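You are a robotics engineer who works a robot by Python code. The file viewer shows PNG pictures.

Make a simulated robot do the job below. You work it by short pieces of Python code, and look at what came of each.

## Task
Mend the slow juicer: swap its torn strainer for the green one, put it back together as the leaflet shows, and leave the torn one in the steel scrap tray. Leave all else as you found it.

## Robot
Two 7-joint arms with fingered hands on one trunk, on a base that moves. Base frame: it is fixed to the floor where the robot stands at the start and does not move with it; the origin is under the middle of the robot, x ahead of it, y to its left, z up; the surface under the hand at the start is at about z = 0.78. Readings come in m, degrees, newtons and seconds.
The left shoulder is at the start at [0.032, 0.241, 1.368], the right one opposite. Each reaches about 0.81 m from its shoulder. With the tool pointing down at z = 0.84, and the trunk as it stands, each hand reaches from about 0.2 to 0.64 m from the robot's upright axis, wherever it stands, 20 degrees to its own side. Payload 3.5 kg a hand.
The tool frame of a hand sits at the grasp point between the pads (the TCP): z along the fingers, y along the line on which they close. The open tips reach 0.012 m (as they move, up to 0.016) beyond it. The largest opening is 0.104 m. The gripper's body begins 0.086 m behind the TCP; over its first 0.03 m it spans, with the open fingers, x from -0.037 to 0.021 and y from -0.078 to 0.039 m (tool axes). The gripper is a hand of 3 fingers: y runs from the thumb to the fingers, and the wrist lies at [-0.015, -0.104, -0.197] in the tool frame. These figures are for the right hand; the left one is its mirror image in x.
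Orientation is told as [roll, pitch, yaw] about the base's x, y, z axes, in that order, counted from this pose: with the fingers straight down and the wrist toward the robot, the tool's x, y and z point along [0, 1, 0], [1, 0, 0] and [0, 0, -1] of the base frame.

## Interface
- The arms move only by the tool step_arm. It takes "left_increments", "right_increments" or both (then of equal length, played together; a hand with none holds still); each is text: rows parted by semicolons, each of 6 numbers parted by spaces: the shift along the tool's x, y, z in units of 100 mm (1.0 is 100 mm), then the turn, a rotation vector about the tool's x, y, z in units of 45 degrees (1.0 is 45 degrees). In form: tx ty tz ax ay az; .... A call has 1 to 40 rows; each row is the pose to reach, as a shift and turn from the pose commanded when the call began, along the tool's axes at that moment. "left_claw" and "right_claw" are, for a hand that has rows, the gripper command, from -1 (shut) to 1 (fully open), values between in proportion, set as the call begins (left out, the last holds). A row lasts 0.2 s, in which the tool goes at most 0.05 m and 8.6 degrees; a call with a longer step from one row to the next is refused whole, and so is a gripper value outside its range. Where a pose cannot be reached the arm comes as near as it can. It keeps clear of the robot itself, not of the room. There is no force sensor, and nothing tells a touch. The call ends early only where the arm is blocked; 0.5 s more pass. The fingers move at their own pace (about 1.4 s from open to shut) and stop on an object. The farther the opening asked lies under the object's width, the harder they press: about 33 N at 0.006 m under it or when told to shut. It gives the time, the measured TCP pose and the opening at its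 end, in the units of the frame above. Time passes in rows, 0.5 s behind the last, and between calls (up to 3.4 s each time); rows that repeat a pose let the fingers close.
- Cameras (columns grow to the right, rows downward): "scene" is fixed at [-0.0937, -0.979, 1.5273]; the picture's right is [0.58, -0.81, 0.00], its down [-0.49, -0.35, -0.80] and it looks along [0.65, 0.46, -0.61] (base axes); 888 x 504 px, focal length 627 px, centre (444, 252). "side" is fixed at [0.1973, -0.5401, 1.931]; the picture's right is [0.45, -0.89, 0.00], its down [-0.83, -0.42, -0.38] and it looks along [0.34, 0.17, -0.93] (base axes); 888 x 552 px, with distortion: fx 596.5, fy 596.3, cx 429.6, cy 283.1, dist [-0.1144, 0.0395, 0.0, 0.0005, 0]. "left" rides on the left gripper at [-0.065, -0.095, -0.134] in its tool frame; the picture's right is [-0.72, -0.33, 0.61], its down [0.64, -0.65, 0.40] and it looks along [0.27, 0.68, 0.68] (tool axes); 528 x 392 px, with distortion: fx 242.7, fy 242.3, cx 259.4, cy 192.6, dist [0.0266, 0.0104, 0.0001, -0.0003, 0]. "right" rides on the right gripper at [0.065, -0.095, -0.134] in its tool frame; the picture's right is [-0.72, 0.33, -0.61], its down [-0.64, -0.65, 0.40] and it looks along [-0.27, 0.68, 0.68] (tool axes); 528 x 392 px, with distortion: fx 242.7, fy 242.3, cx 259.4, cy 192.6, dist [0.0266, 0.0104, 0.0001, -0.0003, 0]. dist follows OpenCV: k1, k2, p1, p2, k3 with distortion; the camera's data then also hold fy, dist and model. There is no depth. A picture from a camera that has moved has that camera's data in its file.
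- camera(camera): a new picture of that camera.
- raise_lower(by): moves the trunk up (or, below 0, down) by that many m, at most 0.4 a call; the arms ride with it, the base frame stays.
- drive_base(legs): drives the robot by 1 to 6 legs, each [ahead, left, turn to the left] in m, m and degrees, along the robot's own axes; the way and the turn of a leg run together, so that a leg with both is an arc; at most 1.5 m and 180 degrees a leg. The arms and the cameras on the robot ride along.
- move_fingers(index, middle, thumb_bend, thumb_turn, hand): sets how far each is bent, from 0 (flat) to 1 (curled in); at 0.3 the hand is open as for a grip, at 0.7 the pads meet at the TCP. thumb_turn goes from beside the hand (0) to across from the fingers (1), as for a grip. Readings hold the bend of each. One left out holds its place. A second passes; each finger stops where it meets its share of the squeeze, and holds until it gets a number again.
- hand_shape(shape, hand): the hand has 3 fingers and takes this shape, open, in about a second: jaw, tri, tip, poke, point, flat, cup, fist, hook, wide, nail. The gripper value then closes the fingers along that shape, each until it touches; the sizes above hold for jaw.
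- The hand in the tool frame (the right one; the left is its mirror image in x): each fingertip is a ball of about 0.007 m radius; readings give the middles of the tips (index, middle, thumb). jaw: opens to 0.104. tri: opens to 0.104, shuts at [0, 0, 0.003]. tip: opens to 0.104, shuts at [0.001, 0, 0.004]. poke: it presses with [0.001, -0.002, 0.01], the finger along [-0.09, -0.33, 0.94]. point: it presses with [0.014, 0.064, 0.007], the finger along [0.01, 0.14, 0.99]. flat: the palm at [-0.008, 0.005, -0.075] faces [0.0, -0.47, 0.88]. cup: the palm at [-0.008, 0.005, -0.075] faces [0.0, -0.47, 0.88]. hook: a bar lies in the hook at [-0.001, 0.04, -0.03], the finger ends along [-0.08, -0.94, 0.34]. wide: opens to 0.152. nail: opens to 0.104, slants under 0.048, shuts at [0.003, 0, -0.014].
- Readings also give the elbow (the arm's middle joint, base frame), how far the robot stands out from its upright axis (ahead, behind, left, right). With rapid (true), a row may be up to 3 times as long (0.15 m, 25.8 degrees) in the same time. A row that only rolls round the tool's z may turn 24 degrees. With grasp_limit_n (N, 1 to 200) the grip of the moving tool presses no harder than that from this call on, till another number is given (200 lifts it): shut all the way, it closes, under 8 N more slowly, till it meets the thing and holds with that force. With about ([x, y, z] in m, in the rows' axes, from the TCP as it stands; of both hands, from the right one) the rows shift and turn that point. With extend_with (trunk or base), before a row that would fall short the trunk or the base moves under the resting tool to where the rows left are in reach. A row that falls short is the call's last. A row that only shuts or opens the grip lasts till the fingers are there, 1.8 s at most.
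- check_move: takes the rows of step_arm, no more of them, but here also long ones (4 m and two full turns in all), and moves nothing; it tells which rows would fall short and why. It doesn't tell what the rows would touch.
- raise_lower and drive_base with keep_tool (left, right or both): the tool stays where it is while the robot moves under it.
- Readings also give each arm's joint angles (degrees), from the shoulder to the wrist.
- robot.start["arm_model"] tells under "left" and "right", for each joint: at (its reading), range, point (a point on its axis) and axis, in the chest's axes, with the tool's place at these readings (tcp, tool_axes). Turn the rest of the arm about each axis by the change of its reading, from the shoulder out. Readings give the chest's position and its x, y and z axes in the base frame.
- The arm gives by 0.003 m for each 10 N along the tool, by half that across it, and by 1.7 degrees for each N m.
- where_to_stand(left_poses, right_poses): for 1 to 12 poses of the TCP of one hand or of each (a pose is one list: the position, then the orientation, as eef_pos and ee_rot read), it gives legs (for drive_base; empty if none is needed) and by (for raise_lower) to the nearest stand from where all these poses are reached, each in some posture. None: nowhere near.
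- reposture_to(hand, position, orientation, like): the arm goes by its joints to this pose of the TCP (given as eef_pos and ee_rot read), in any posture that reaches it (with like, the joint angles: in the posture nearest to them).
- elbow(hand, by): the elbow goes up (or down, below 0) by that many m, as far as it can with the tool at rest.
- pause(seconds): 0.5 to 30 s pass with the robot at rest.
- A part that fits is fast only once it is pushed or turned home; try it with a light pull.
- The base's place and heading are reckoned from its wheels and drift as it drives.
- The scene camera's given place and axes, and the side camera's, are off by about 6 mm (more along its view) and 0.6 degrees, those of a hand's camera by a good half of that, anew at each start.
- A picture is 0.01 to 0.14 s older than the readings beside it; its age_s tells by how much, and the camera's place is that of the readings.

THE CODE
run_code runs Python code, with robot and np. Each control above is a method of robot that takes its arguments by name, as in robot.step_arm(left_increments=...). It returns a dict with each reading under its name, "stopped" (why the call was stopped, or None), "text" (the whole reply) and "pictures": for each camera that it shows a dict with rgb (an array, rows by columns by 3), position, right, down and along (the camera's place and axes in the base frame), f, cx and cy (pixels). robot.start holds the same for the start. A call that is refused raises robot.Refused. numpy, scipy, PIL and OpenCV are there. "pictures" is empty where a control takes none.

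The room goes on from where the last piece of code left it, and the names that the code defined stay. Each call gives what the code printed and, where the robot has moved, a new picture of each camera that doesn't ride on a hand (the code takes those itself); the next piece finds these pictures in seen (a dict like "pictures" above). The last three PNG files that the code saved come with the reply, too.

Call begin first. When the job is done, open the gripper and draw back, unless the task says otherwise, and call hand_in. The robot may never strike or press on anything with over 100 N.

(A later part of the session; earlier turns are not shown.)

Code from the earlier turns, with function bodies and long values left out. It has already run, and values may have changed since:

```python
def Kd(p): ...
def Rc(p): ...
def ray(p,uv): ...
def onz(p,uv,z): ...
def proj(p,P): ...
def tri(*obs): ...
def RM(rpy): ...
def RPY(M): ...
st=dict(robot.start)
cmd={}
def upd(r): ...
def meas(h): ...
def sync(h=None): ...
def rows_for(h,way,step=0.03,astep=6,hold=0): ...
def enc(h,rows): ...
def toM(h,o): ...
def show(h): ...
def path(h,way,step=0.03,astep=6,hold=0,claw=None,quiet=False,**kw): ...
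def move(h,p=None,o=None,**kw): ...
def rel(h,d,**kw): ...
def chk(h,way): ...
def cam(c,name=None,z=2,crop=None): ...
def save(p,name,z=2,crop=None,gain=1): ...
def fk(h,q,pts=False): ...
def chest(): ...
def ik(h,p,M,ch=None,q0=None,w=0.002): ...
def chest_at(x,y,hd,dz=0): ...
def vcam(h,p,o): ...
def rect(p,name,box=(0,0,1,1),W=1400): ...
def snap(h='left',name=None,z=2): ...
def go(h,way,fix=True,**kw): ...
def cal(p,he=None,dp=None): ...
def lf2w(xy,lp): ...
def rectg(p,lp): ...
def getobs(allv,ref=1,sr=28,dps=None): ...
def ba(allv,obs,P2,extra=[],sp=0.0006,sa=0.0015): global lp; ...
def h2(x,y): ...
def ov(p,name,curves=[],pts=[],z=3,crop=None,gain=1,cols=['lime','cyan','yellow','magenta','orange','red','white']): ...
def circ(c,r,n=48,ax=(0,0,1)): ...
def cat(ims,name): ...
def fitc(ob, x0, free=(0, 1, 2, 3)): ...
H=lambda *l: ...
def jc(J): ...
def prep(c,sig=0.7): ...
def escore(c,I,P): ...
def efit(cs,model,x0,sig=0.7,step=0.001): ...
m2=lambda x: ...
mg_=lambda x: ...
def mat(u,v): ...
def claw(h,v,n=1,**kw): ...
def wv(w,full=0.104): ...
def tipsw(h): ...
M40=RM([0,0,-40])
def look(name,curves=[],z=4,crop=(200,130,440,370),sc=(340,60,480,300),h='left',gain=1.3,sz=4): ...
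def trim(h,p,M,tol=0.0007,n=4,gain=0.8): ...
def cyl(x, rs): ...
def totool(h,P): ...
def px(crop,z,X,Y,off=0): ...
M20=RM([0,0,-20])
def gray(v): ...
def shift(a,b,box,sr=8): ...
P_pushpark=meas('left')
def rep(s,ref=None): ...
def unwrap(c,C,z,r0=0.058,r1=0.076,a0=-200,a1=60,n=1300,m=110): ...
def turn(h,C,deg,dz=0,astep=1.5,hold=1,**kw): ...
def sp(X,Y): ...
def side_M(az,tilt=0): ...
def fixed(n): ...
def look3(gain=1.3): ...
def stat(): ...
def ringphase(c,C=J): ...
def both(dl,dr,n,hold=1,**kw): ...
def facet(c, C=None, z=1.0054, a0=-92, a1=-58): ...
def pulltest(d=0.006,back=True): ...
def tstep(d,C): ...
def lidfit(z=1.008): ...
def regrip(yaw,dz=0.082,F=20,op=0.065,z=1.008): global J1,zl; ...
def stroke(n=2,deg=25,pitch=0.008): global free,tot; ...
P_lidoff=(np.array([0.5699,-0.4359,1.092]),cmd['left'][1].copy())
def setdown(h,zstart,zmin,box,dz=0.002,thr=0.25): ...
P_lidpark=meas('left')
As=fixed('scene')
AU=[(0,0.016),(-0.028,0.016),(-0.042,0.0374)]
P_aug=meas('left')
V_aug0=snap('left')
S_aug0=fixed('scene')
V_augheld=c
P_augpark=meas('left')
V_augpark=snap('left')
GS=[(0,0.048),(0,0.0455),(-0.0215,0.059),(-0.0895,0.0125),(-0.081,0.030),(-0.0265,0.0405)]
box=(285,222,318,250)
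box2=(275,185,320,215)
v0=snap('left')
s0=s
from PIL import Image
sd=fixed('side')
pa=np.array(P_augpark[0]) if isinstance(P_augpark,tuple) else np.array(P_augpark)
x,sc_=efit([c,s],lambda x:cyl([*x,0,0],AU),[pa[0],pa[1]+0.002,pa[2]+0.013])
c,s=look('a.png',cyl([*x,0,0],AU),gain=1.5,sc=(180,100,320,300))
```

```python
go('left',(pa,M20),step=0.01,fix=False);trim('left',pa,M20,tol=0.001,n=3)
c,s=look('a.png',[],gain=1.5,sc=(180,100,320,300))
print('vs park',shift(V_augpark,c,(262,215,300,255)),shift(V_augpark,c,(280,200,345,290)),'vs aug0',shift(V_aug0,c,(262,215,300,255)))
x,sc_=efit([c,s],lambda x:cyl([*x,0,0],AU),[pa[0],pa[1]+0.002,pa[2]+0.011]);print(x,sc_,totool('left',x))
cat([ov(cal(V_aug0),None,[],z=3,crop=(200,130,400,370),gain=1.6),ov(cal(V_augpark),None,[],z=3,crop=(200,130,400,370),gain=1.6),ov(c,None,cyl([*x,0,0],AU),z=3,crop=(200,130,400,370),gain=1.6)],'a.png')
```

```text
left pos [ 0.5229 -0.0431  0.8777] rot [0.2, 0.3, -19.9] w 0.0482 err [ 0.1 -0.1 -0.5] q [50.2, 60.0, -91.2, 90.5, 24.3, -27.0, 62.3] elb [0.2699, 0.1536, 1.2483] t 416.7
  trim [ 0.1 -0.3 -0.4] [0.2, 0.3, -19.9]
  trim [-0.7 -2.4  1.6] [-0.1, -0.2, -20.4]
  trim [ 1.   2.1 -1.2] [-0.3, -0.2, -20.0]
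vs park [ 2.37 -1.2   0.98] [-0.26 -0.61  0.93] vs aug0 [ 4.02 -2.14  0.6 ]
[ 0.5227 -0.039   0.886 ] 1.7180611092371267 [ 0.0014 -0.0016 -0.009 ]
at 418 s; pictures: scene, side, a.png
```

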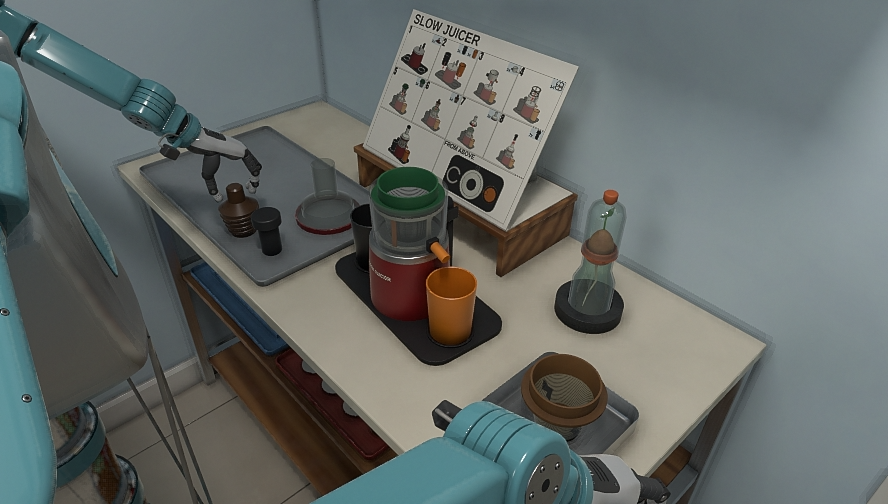

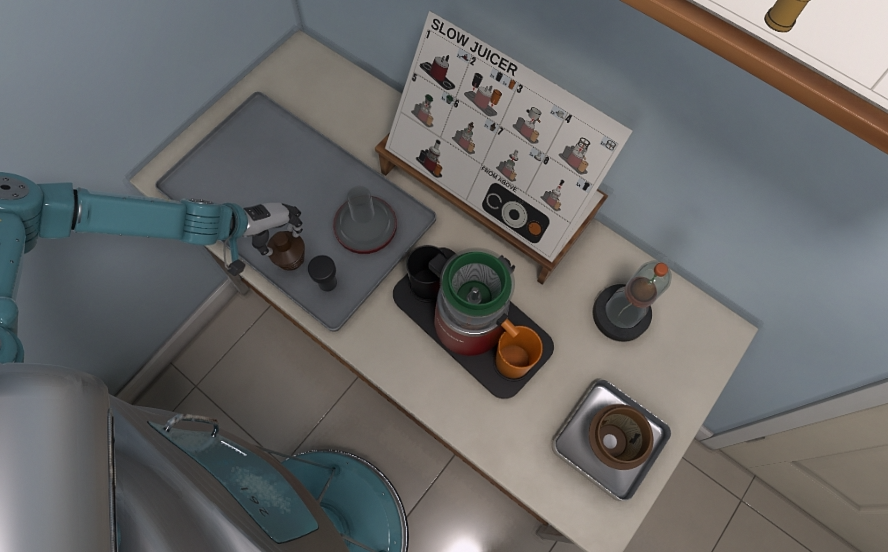

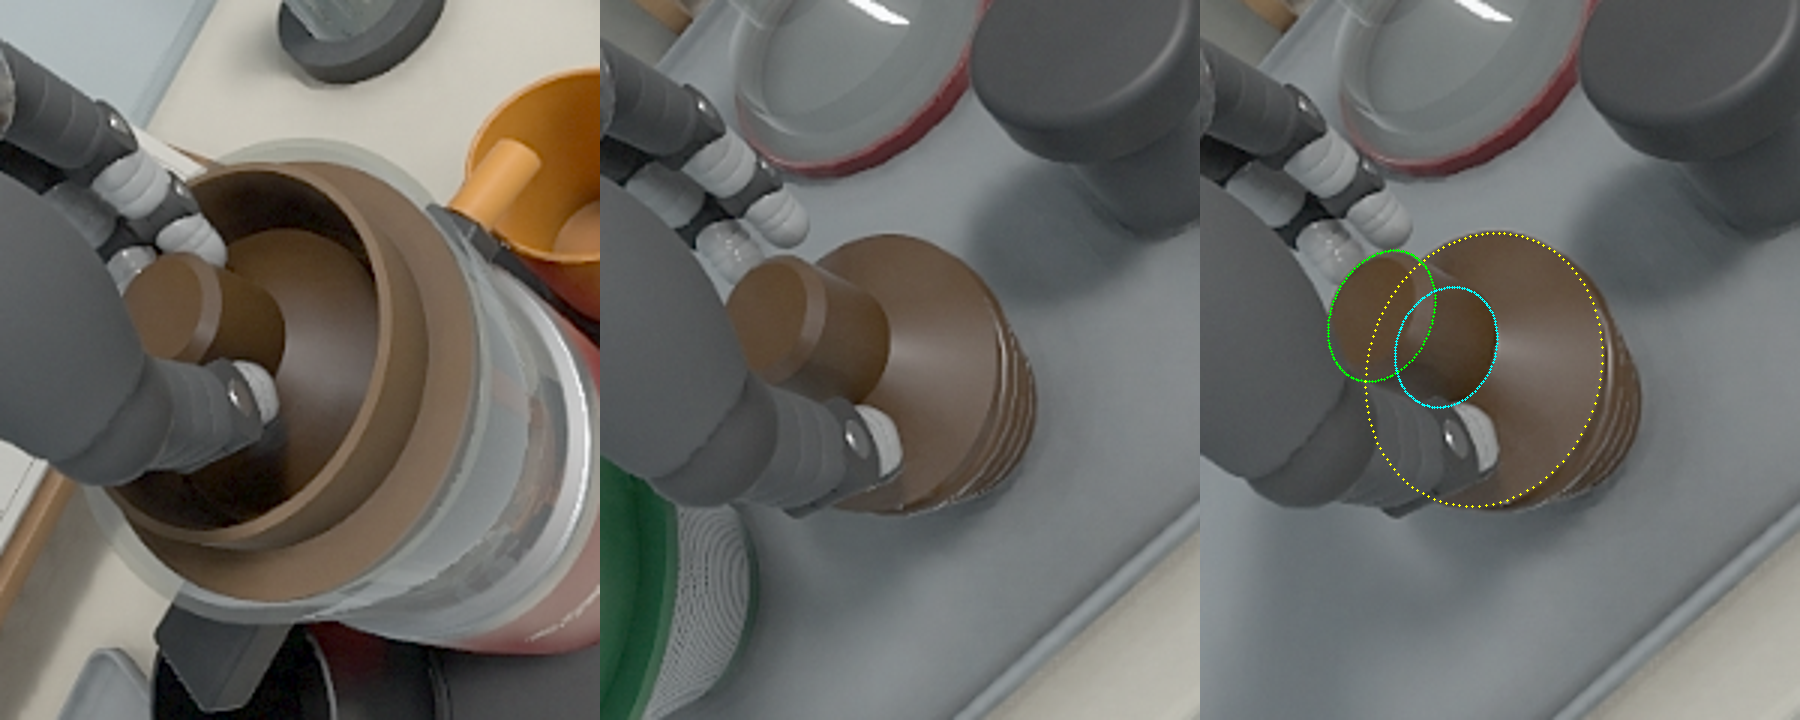

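```python
sync('left')
rel('left',M20@np.array([-0.0011,0,0.001]),quiet=True,hold=1)
c=cal(snap('left'));print('vs park',shift(V_augpark,c,(262,215,300,255)),meas('left')[0])
claw('left',-1,8,grasp_limit_n=14)
c=cal(snap('left'));print('vs aug0',shift(V_aug0,c,(262,215,300,255)),'vs held',shift(V_augheld,c,(262,215,300,255)))
c0=c
sync('left');rel('left',[0,0,0.02],step=0.005)
c,s=look('a.png',[],gain=1.5,sc=(180,100,320,300));print('slip',shift(c0,c,(262,215,300,255)),shift(c0,c,(310,230,340,280)),'vs held',shift(V_augheld,c,(262,215,300,255)))
cat([ov(cal(V_augheld),None,[],z=4,crop=(220,170,380,330),gain=1.6),ov(c,None,[],z=4,crop=(220,170,380,330),gain=1.6)],'a.png')
```

```text
vs park [ 1.13 -0.16  0.99] [ 0.5226 -0.0426  0.8779]
left w 0.0273 bend [0.61, 0.6, 0.59, 1.0] tips [[-0.0054, 0.0192, 0.0047], [0.0115, 0.0197, 0.0037], [0.0003, -0.0215, 0.0033]] pos [0.5223, -0.0425, 0.8776] [-0.2, -0.3, -20.0] None
vs aug0 [0.94 1.28 0.9 ] vs held [1.01 0.48 0.95]
left pos [ 0.5226 -0.0425  0.8955] rot [-0.1, -0.1, -20.1] w 0.0256 err [ 0.3  0.  -2.1] q [52.8, 62.0, -92.8, 93.3, 25.4, -27.5, 62.4] elb [0.268, 0.1609, 1.2596] t 422.8
slip [-0.03  0.04  0.99] [0.58 0.22 0.94] vs held [1.22 0.5  0.95]
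at 423 s; pictures: scene, side, a.png
```

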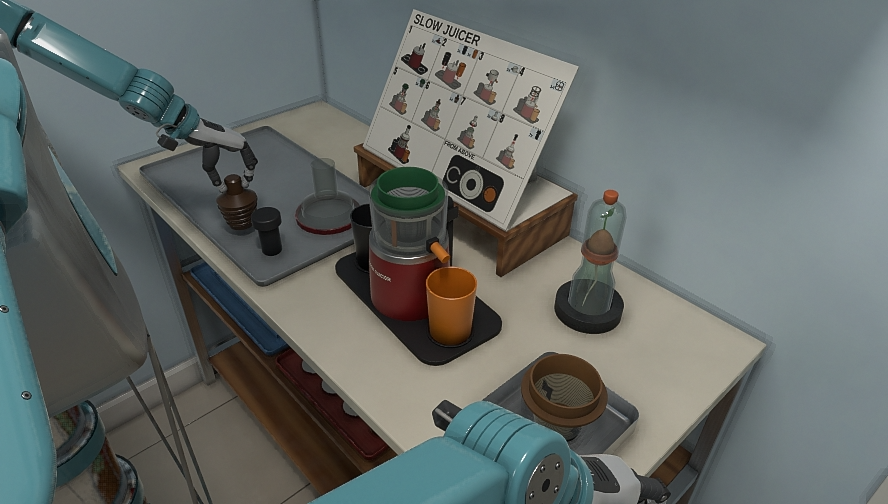

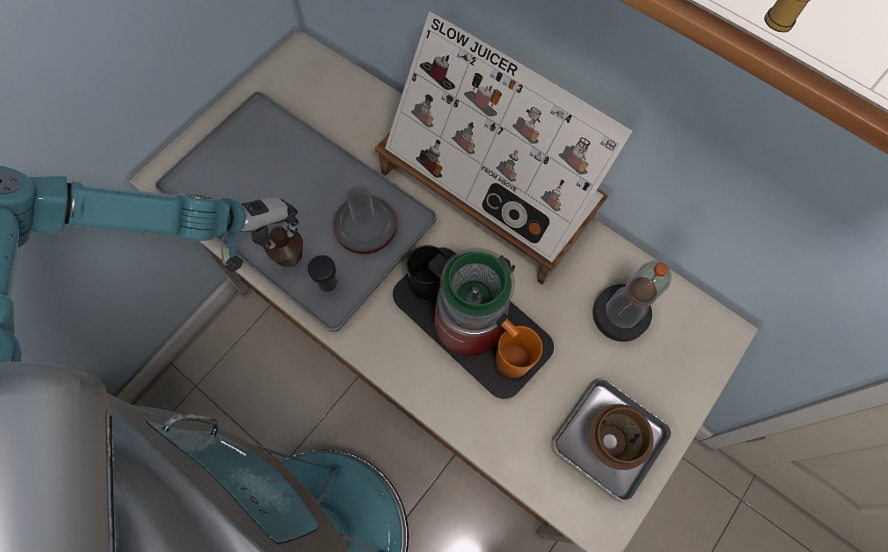

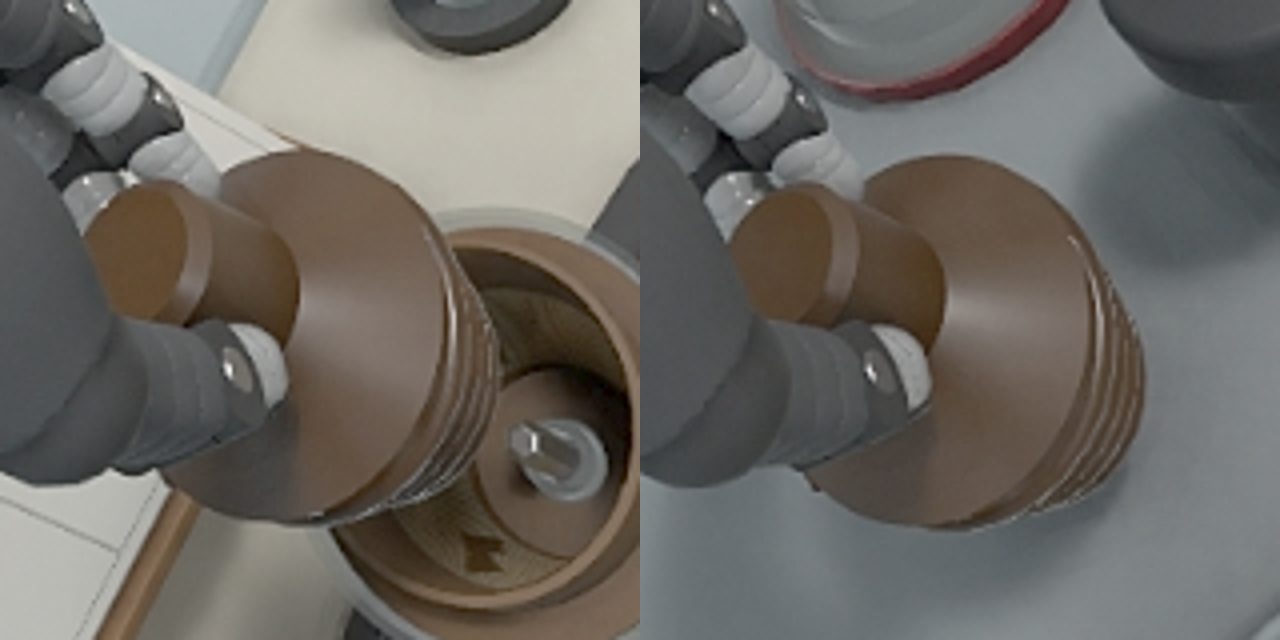

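```python
Vah=c
pA=P_aug[0]
go('left',[(np.r_[pa[:2],1.05],M20),(np.array([0.53,-0.13,1.14]),M20),(np.array([0.555,-0.35,1.15]),M40),(np.r_[pA[:2],1.145],M40)],step=0.02)
c,s=look('a.png',[],gain=1.5)
print('slip',shift(Vah,c,(262,215,300,255)),shift(Vah,c,(310,230,340,280)))
print(V_augheld['tcp'])
x,sc_=efit([c,s],lambda x:cyl([*x,0,0],AU),[0.5674,-0.4347,1.156]);print(x,sc_,totool('left',x))
AU2=AU+[(-0.103,0.025)]
c,s=look('a.png',cyl([*x,0,0],AU2),gain=1.5,sc=(340,60,480,260),sz=5)
```

```text
left pos [ 0.5667 -0.4376  1.1445] rot [0.5, 0.4, -39.9] w 0.0249 err [ 0.1 -0.5 -0.5] q [86.0, 9.4, -85.4, 73.5, 60.2, -62.4, 40.0] elb [0.3952, -0.1021, 1.3344] t 430.7
slip [0.03 0.48 0.94] [-0.85  2.26  0.81]
[ 0.566  -0.4379  1.1482]
[ 0.5679 -0.4332  1.1535] 1.6594841053609153 [ 0.0043 -0.002  -0.009 ]
at 431 s; pictures: scene, side, a.png
```

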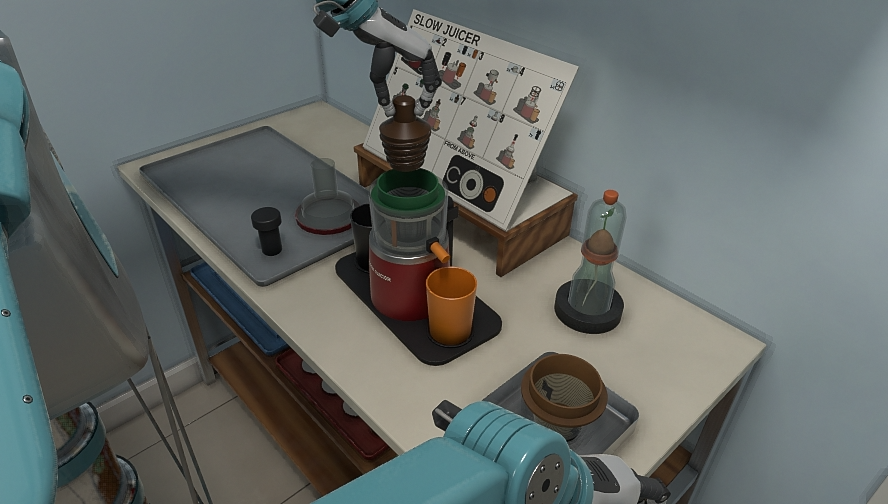

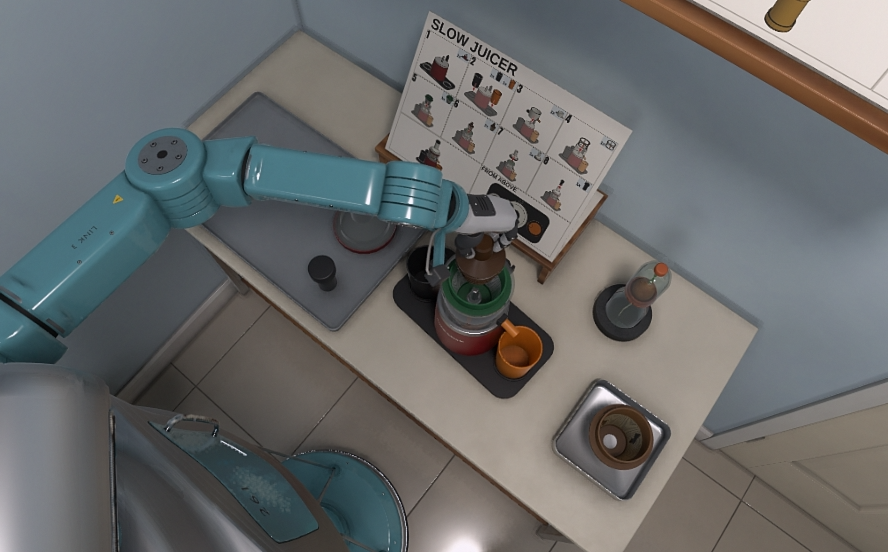

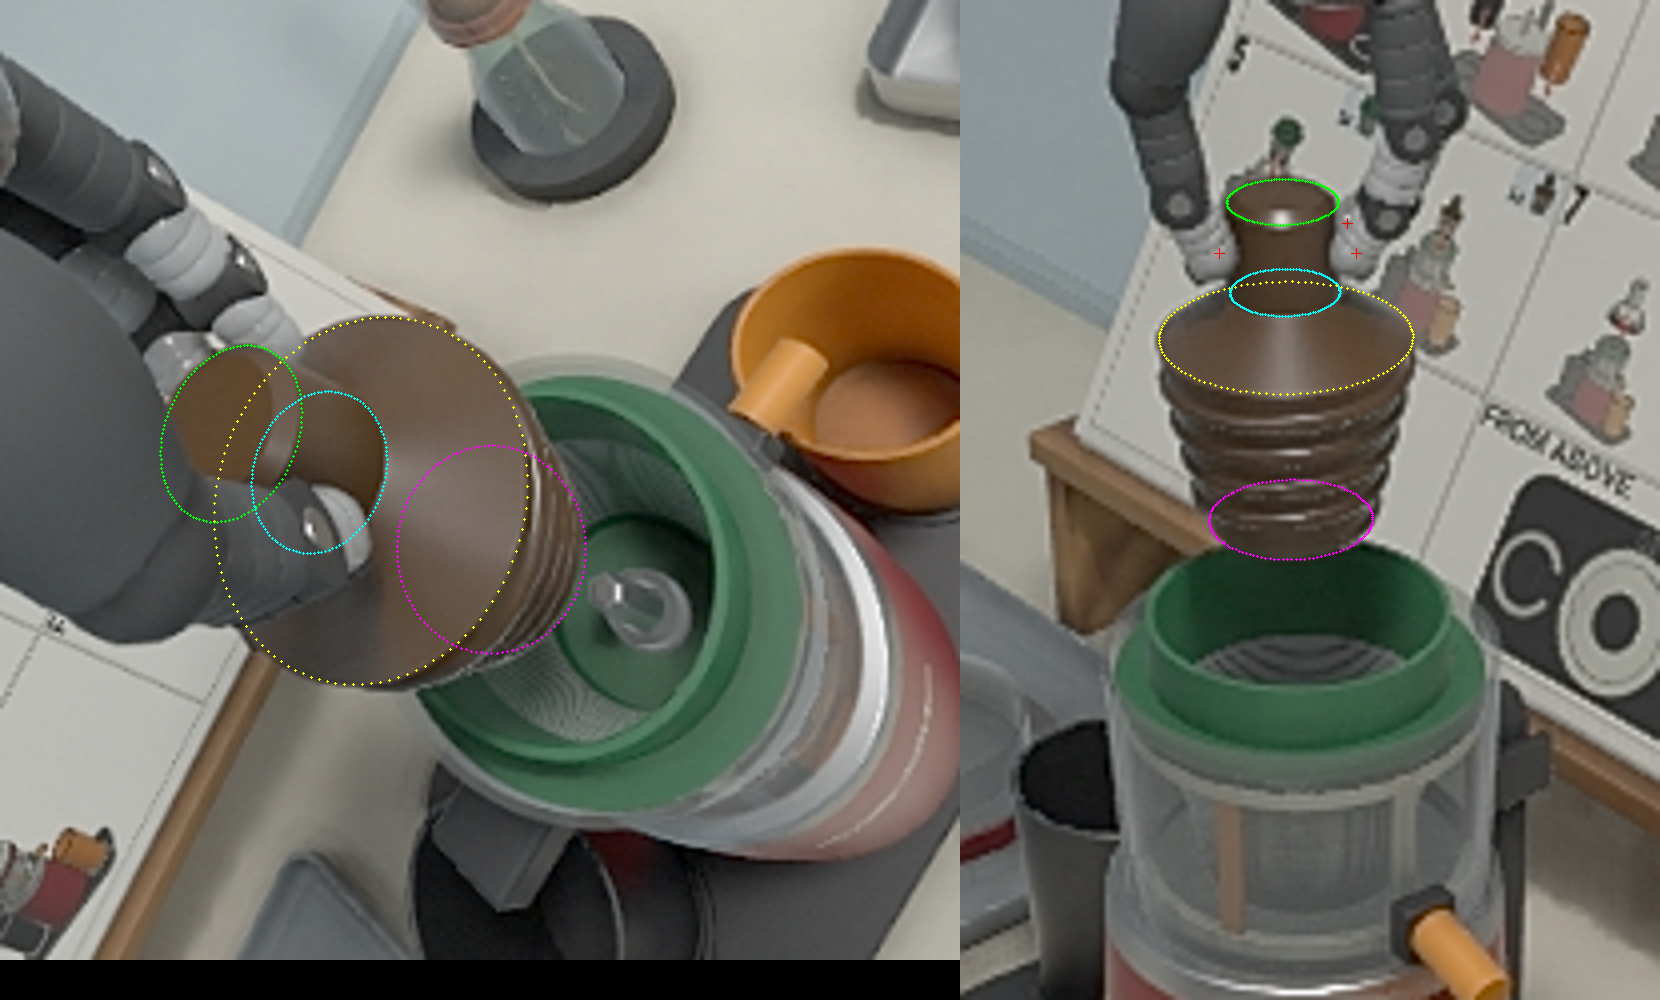

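```python
go('left',(np.array([0.5666,-0.4380,1.068]),M40),step=0.01)
c,s=look('a.png',[],gain=1.5)
x,sc_=efit([c,s],lambda x:cyl([*x,0,0],AU),[0.5674,-0.4347,1.077]);print(x,sc_,totool('left',x))
x5,sc_=efit([c,s],lambda x:cyl(x,AU),[*x,0,0]);print(x5,sc_)
xg,sc_=efit([c,s],lambda x:cyl([*x,0,0],GS[:3]),[0.568,-0.4345,1.02]);print('strainer',xg,sc_)
c,s=look('a.png',cyl([*x,0,0],AU2)+cyl([*xg,0,0],GS[:1]),gain=1.5,sc=(340,100,480,290),sz=5)
Vai=c;Sai=s
```

```text
left pos [ 0.5664 -0.4378  1.0689] rot [-0.1, 0.0, -39.9] w 0.0249 err [-0.2  0.2  0.9] q [78.6, 8.4, -88.9, 69.7, 54.4, -54.6, 41.3] elb [0.3854, -0.1055, 1.3005] t 432.7
[ 0.5685 -0.4331  1.0774] 1.5908167061266616 [ 0.005  -0.0014 -0.0085]
[ 0.5686 -0.4333  1.0774  0.005  -0.0087] 1.6005527058877798
strainer [ 0.5694 -0.4346  1.02  ] 1.7387336440149745
at 433 s; pictures: scene, side, a.png
```

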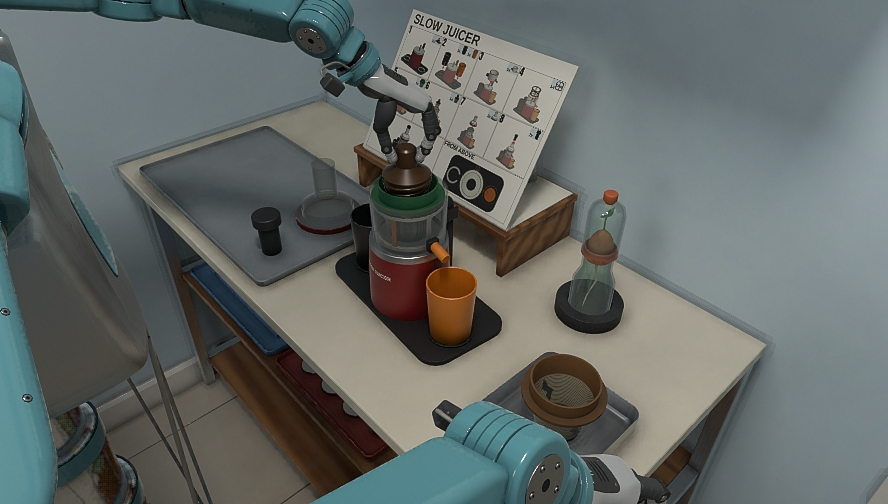

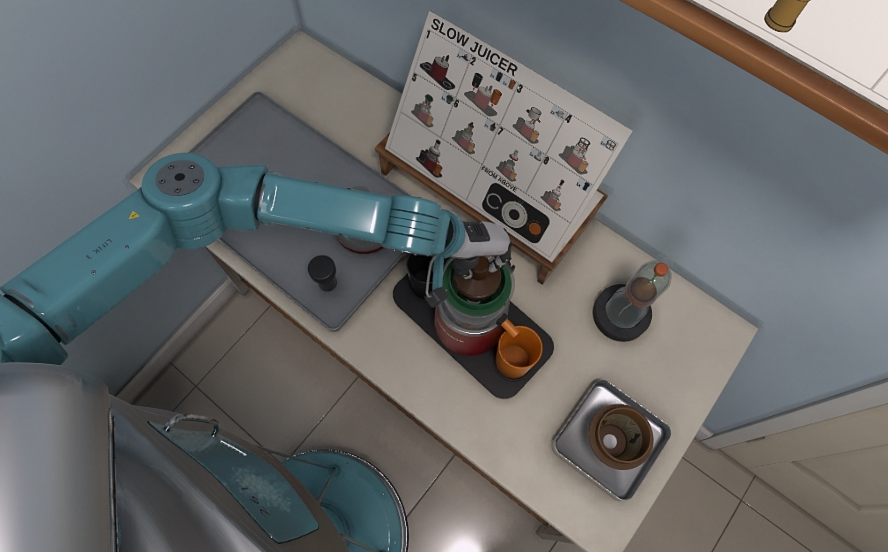

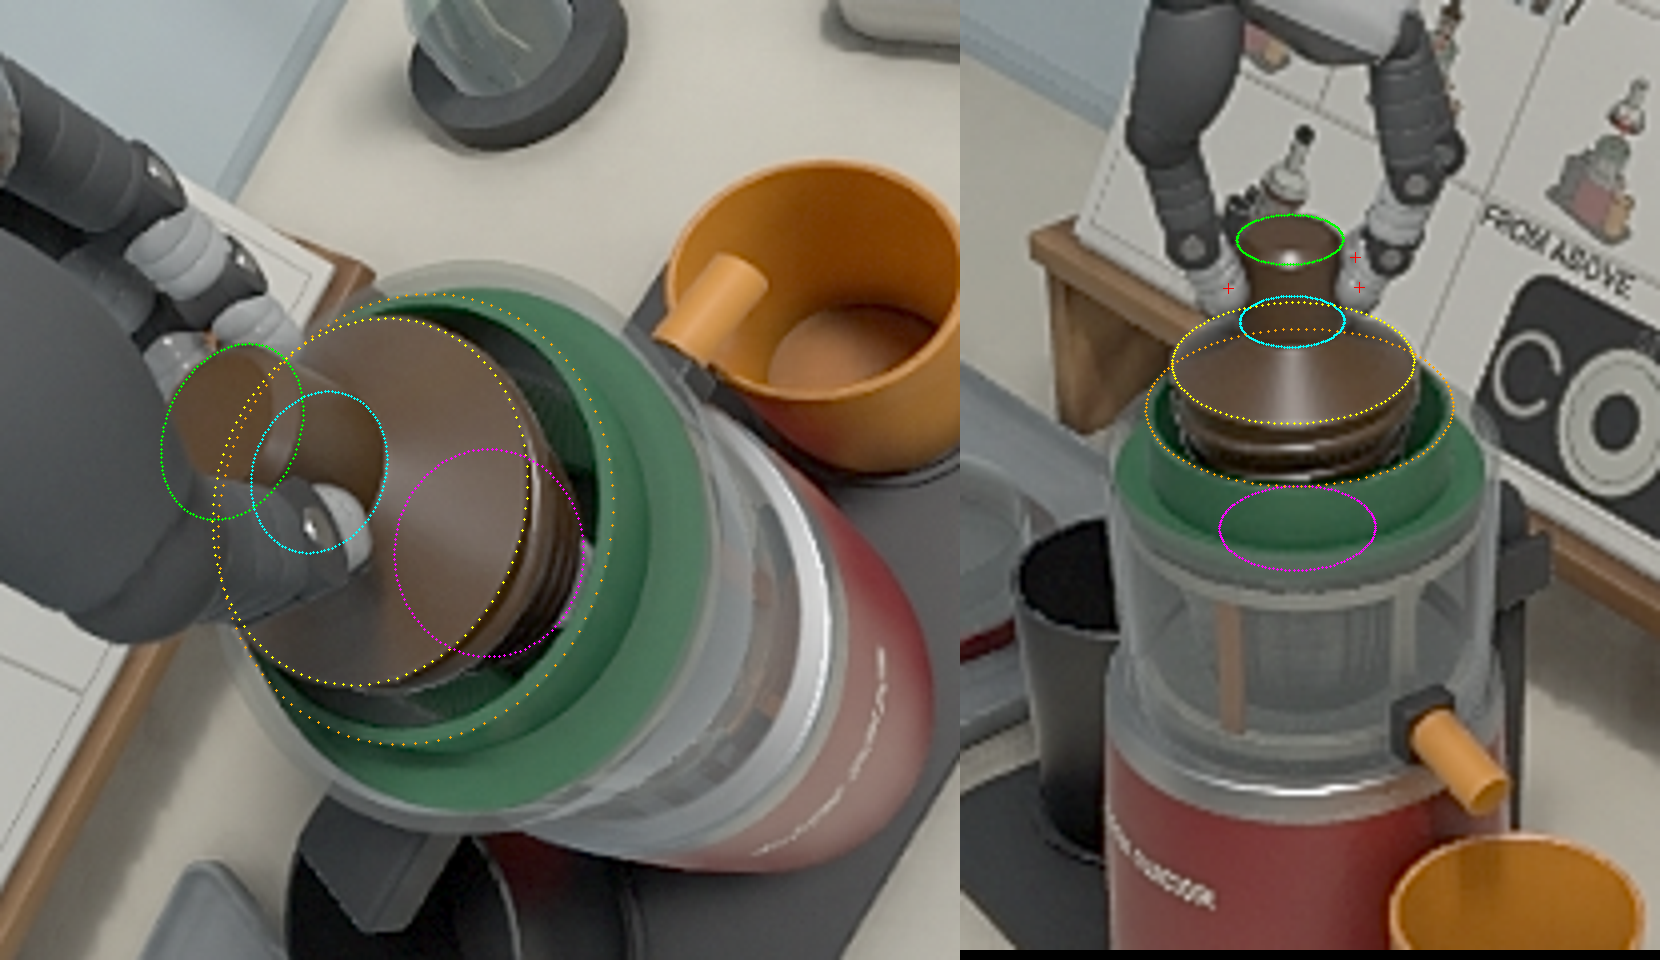

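```python
c0=cal(V_aug0);s0=S_aug0 if 'hand' in S_aug0 else None
x0,_=efit([c0,S_aug0],lambda x:cyl([*x,0,0],AU),[0.5674,-0.4347,1.038]);print('orig auger',x0,_,V_aug0['tcp'])
x1,_=efit([c0,S_aug0],lambda x:cyl([*x,0,0],GS[:3]),[0.5683,-0.4348,1.02]);print('orig strainer',x1,_)
sync('left');rel('left',[0,-0.0014,0],quiet=True,hold=1)
v0=snap('left');print(meas('left')[0])
for z in [1.063,1.059,1.056,1.053,1.050,1.046,1.042,1.038]:
    rel('left',[0,0,z-cmd['left'][0][2]],step=0.004,quiet=True,hold=1);v=snap('left');d=shift(v0,v,(250,215,296,250));d2=shift(v0,v,(300,225,330,280))
    print(round(cmd['left'][0][2],4),st['left_eef_pos'],st['left_ee_rot'],st['left_width'],d,d2)
    if np.hypot(d[0],d[1])>0.8: print('touch');break
c,s=look('a.png',[],gain=1.5)
x,sc_=efit([c,s],lambda x:cyl([*x,0,0],AU),[0.5684,-0.4347,meas('left')[0][2]+0.009]);print(x,sc_,totool('left',x))
c,s=look('a.png',cyl([*x,0,0],AU2),gain=1.5,sc=(340,100,480,290),sz=5)
```

```text
orig auger [ 0.5687 -0.4347  1.0377] 1.5086310388093231 [ 0.5666 -0.4371  1.0272]
orig strainer [ 0.569  -0.435   1.0199] 1.9333246237716988
[ 0.5658 -0.4384  1.068 ]
1.063 [0.5673, -0.4382, 1.0634] [-0.1, 0.0, -39.9] 0.0249 [-0.12 -0.02  0.99] [-0.16  0.08  1.  ]
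1.059 [0.5655, -0.439, 1.0585] [-0.1, 0.0, -39.9] 0.0249 [-0.15 -0.1   0.99] [-0.09 -0.02  1.  ]
1.056 [0.5664, -0.4381, 1.0548] [-0.1, -0.1, -39.9] 0.0249 [-0.17 -0.18  0.97] [-0.68  1.22  0.98]
1.053 [0.5658, -0.4387, 1.0526] [-0.1, -0.1, -39.9] 0.0249 [-0.29 -0.17  0.96] [-0.67  1.15  0.98]
1.05 [0.5658, -0.4396, 1.0506] [-0.1, -0.1, -39.9] 0.0249 [-0.32 -0.14  0.94] [-0.66  1.1   0.98]
1.046 [0.5654, -0.4393, 1.0455] [-0.1, 0.0, -39.9] 0.0249 [-0.4  -0.08  0.9 ] [-1.03  0.99  0.97]
1.042 [0.5666, -0.4384, 1.042] [-0.1, -0.1, -39.9] 0.0249 [-0.43 -0.14  0.86] [-1.78  1.1   0.92]
1.038 [0.565, -0.4385, 1.0388] [-0.1, -0.1, -39.9] 0.0249 [-0.58 -0.28  0.8 ] [-4.33 -0.74  0.85]
[ 0.566  -0.4345  1.0476] 1.615989088871797 [ 0.0037 -0.0018 -0.0088]
at 438 s; pictures: scene, side, a.png
```

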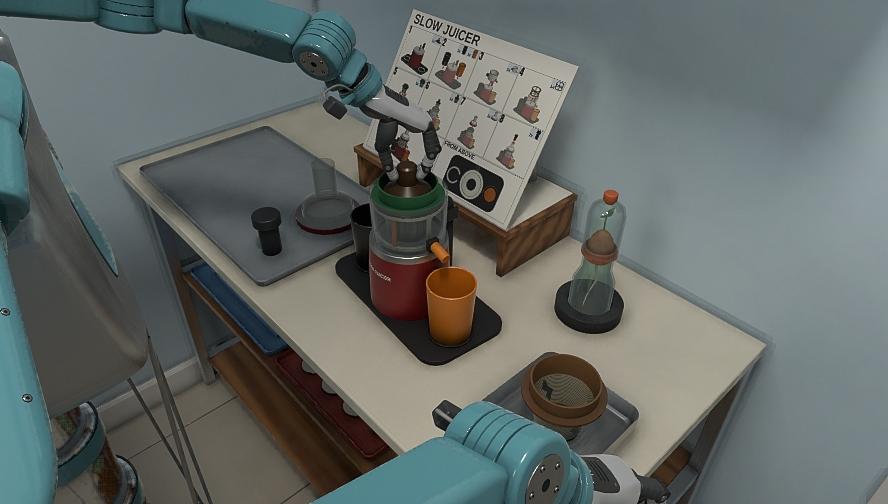

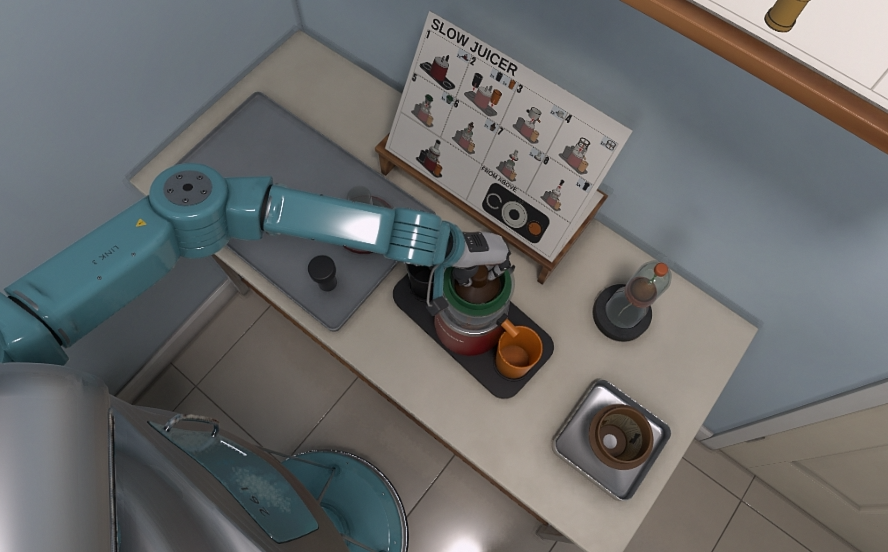

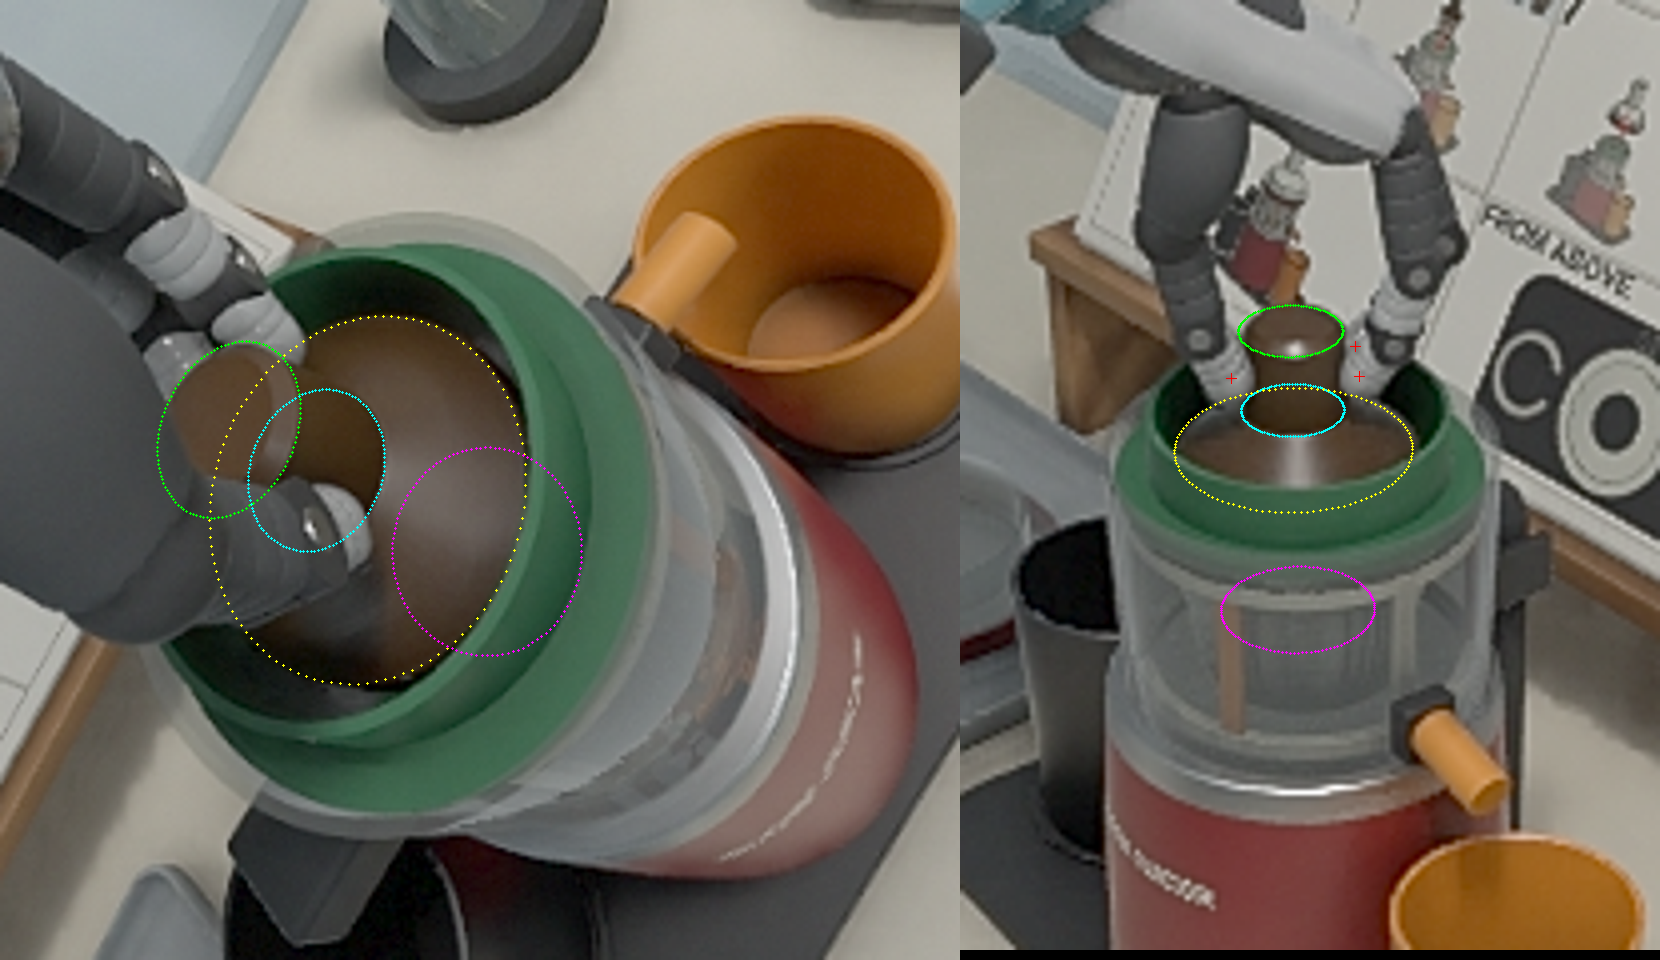

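```python
rel('left',[0.0012,0.0002,0],quiet=True,hold=1)
kb=(397,160,416,176)
s0=fixed('scene');v0=snap('left')
for z in [1.034,1.031,1.029,1.027]:
    rel('left',[0,0,z-cmd['left'][0][2]],step=0.004,quiet=True,hold=1);v=snap('left');d=shift(v0,v,(243,215,278,250));s=fixed('scene')
    x,sc_=efit([cal(v),s],lambda x:cyl([*x,0,0],AU),[0.568,-0.4347,meas('left')[0][2]+0.009])
    print(round(cmd['left'][0][2],4),st['left_eef_pos'],st['left_ee_rot'],st['left_width'],d,shift(s0,s,kb),shift(S_aug0,s,(398,166,416,182)),x)
    if np.hypot(d[0],d[1])>1.0: print('touch');break
c,s=look('a.png',cyl([*x,0,0],AU2),gain=1.5,sc=(340,100,480,290),sz=5)
cat([ov(S_aug0,None,[],z=6,crop=(360,130,460,230),gain=1.6),ov(s,None,[],z=6,crop=(360,130,460,230),gain=1.6)],'b.png')
```

```text
1.034 [0.5676, -0.4381, 1.0336] [-0.1, 0.0, -39.9] 0.0249 [-0.01 -0.02  1.  ] [0.03 1.41 0.95] [ 0.03 -3.3   0.89] [ 0.5677 -0.4348  1.0442]
1.031 [0.5671, -0.4396, 1.0301] [-0.1, 0.0, -39.9] 0.0249 [-0.01 -0.04  1.  ] [0.83 3.49 0.86] [ 0.89 -1.4   0.92] [ 0.5704 -0.4352  1.0403]
1.029 [0.5691, -0.4396, 1.0297] [-0.1, -0.1, -39.9] 0.0249 [-0.03 -0.04  1.  ] [0.96 4.37 0.81] [ 0.96 -0.52  0.95] [ 0.5689 -0.4351  1.0381]
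1.027 [0.5687, -0.4394, 1.0293] [-0.1, -0.3, -39.9] 0.0249 [-0.13 -0.18  1.  ] [0.74 4.75 0.78] [ 0.63 -0.23  0.98] [ 0.5675 -0.4359  1.0387]
at 440 s; pictures: scene, side, a.png, b.png
```

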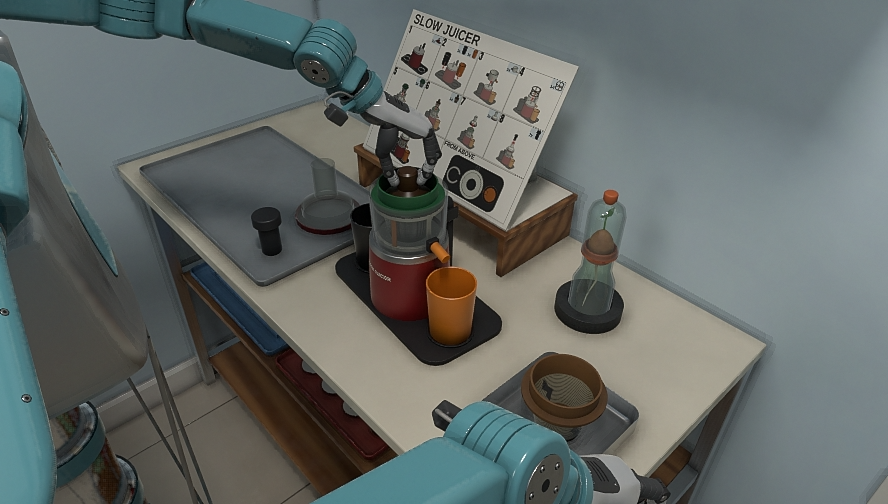

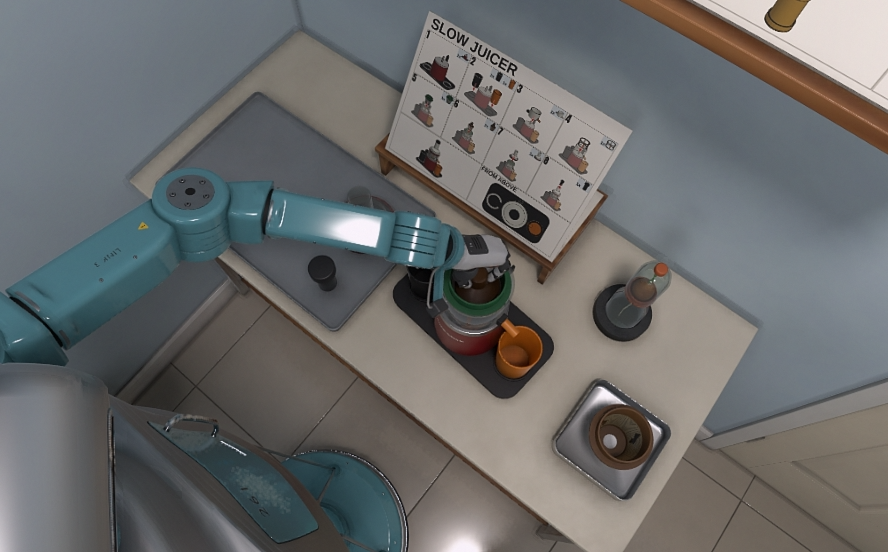

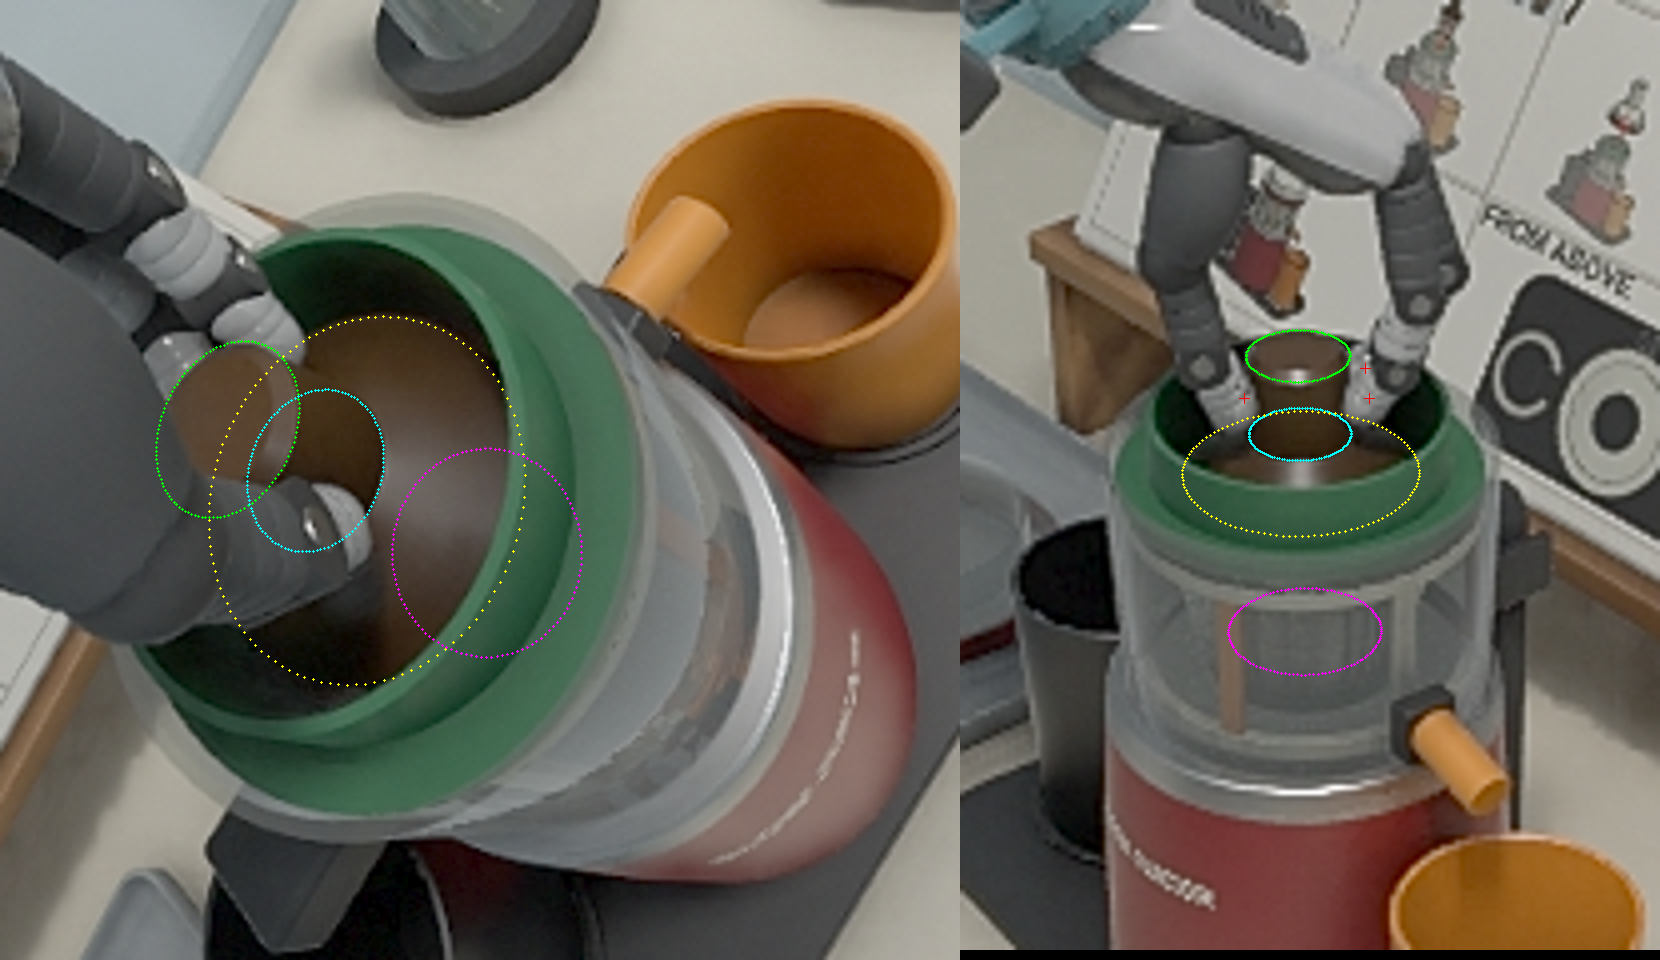

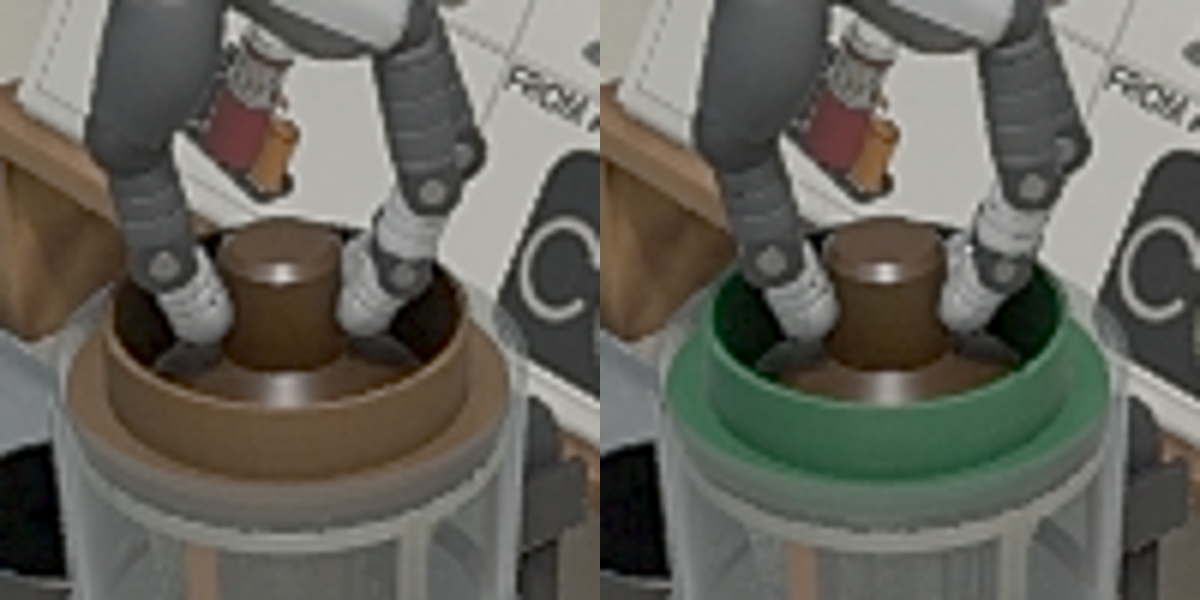

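```python
rel('left',[-0.0003,0.0005,-0.0012],quiet=True,hold=1)
s=fixed('scene');print(shift(S_aug0,s,(398,166,416,182)),st['left_eef_pos'])
claw('left',wv(0.044),5)
s=fixed('scene');print(shift(S_aug0,s,(398,166,416,182)),st['left_eef_pos'])
sync('left');rel('left',[0,0,0.08],step=0.012)
c,s=look('a.png',[],gain=1.5)
x,sc_=efit([c,s],lambda x:cyl([*x,0,0],AU),[0.568,-0.4347,1.038]);print(x,sc_)
c,s=look('a.png',cyl([*x,0,0],AU),gain=1.5,sc=(340,100,480,290),sz=5)
print('vs As',shift(As,s,(398,166,416,182)),'collar',shift(As,s,(380,186,435,208)));rep(s)
S_augnew=s
```

```text
[ 0.68 -0.15  0.99] [0.5669, -0.4395, 1.0282]
left w 0.0424 bend [0.53, 0.53, 0.55, 1.0] tips [[-0.0063, 0.029, 0.0039], [0.0112, 0.0288, 0.0042], [0.0005, -0.0301, 0.0035]] pos [0.5684, -0.4379, 1.0256] [-0.1, -0.2, -39.9] None
[ 0.86 -0.12  0.99] [0.5684, -0.4379, 1.0256]
left pos [ 0.567  -0.4384  1.1057] rot [-0.1, -0.1, -40.2] w 0.0424 err [-1.4 -0.5  0.1] q [82.3, 9.2, -87.7, 72.0, 57.7, -57.6, 40.4] elb [0.389, -0.0976, 1.3181] t 444.5
[ 0.5695 -0.4361  1.0379] 1.7332873041785593
vs As [ 0.38 -0.12  0.99] collar [ 0.25 -0.02  0.98]
{'ringL': (-0.06, 0.01, 0.8), 'ringR': (0.13, -0.11, 0.85), 'ringF': (2.96, -10.54, 0.54), 'spout': (0.38, -0.96, 0.95), 'fork': (0.03, -0.11, 0.99), 'body': (-0.04, -0.03, 1.0), 'wiper': (1.43, -0.38, 0.89)}
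at 444 s; pictures: scene, side, a.png
```

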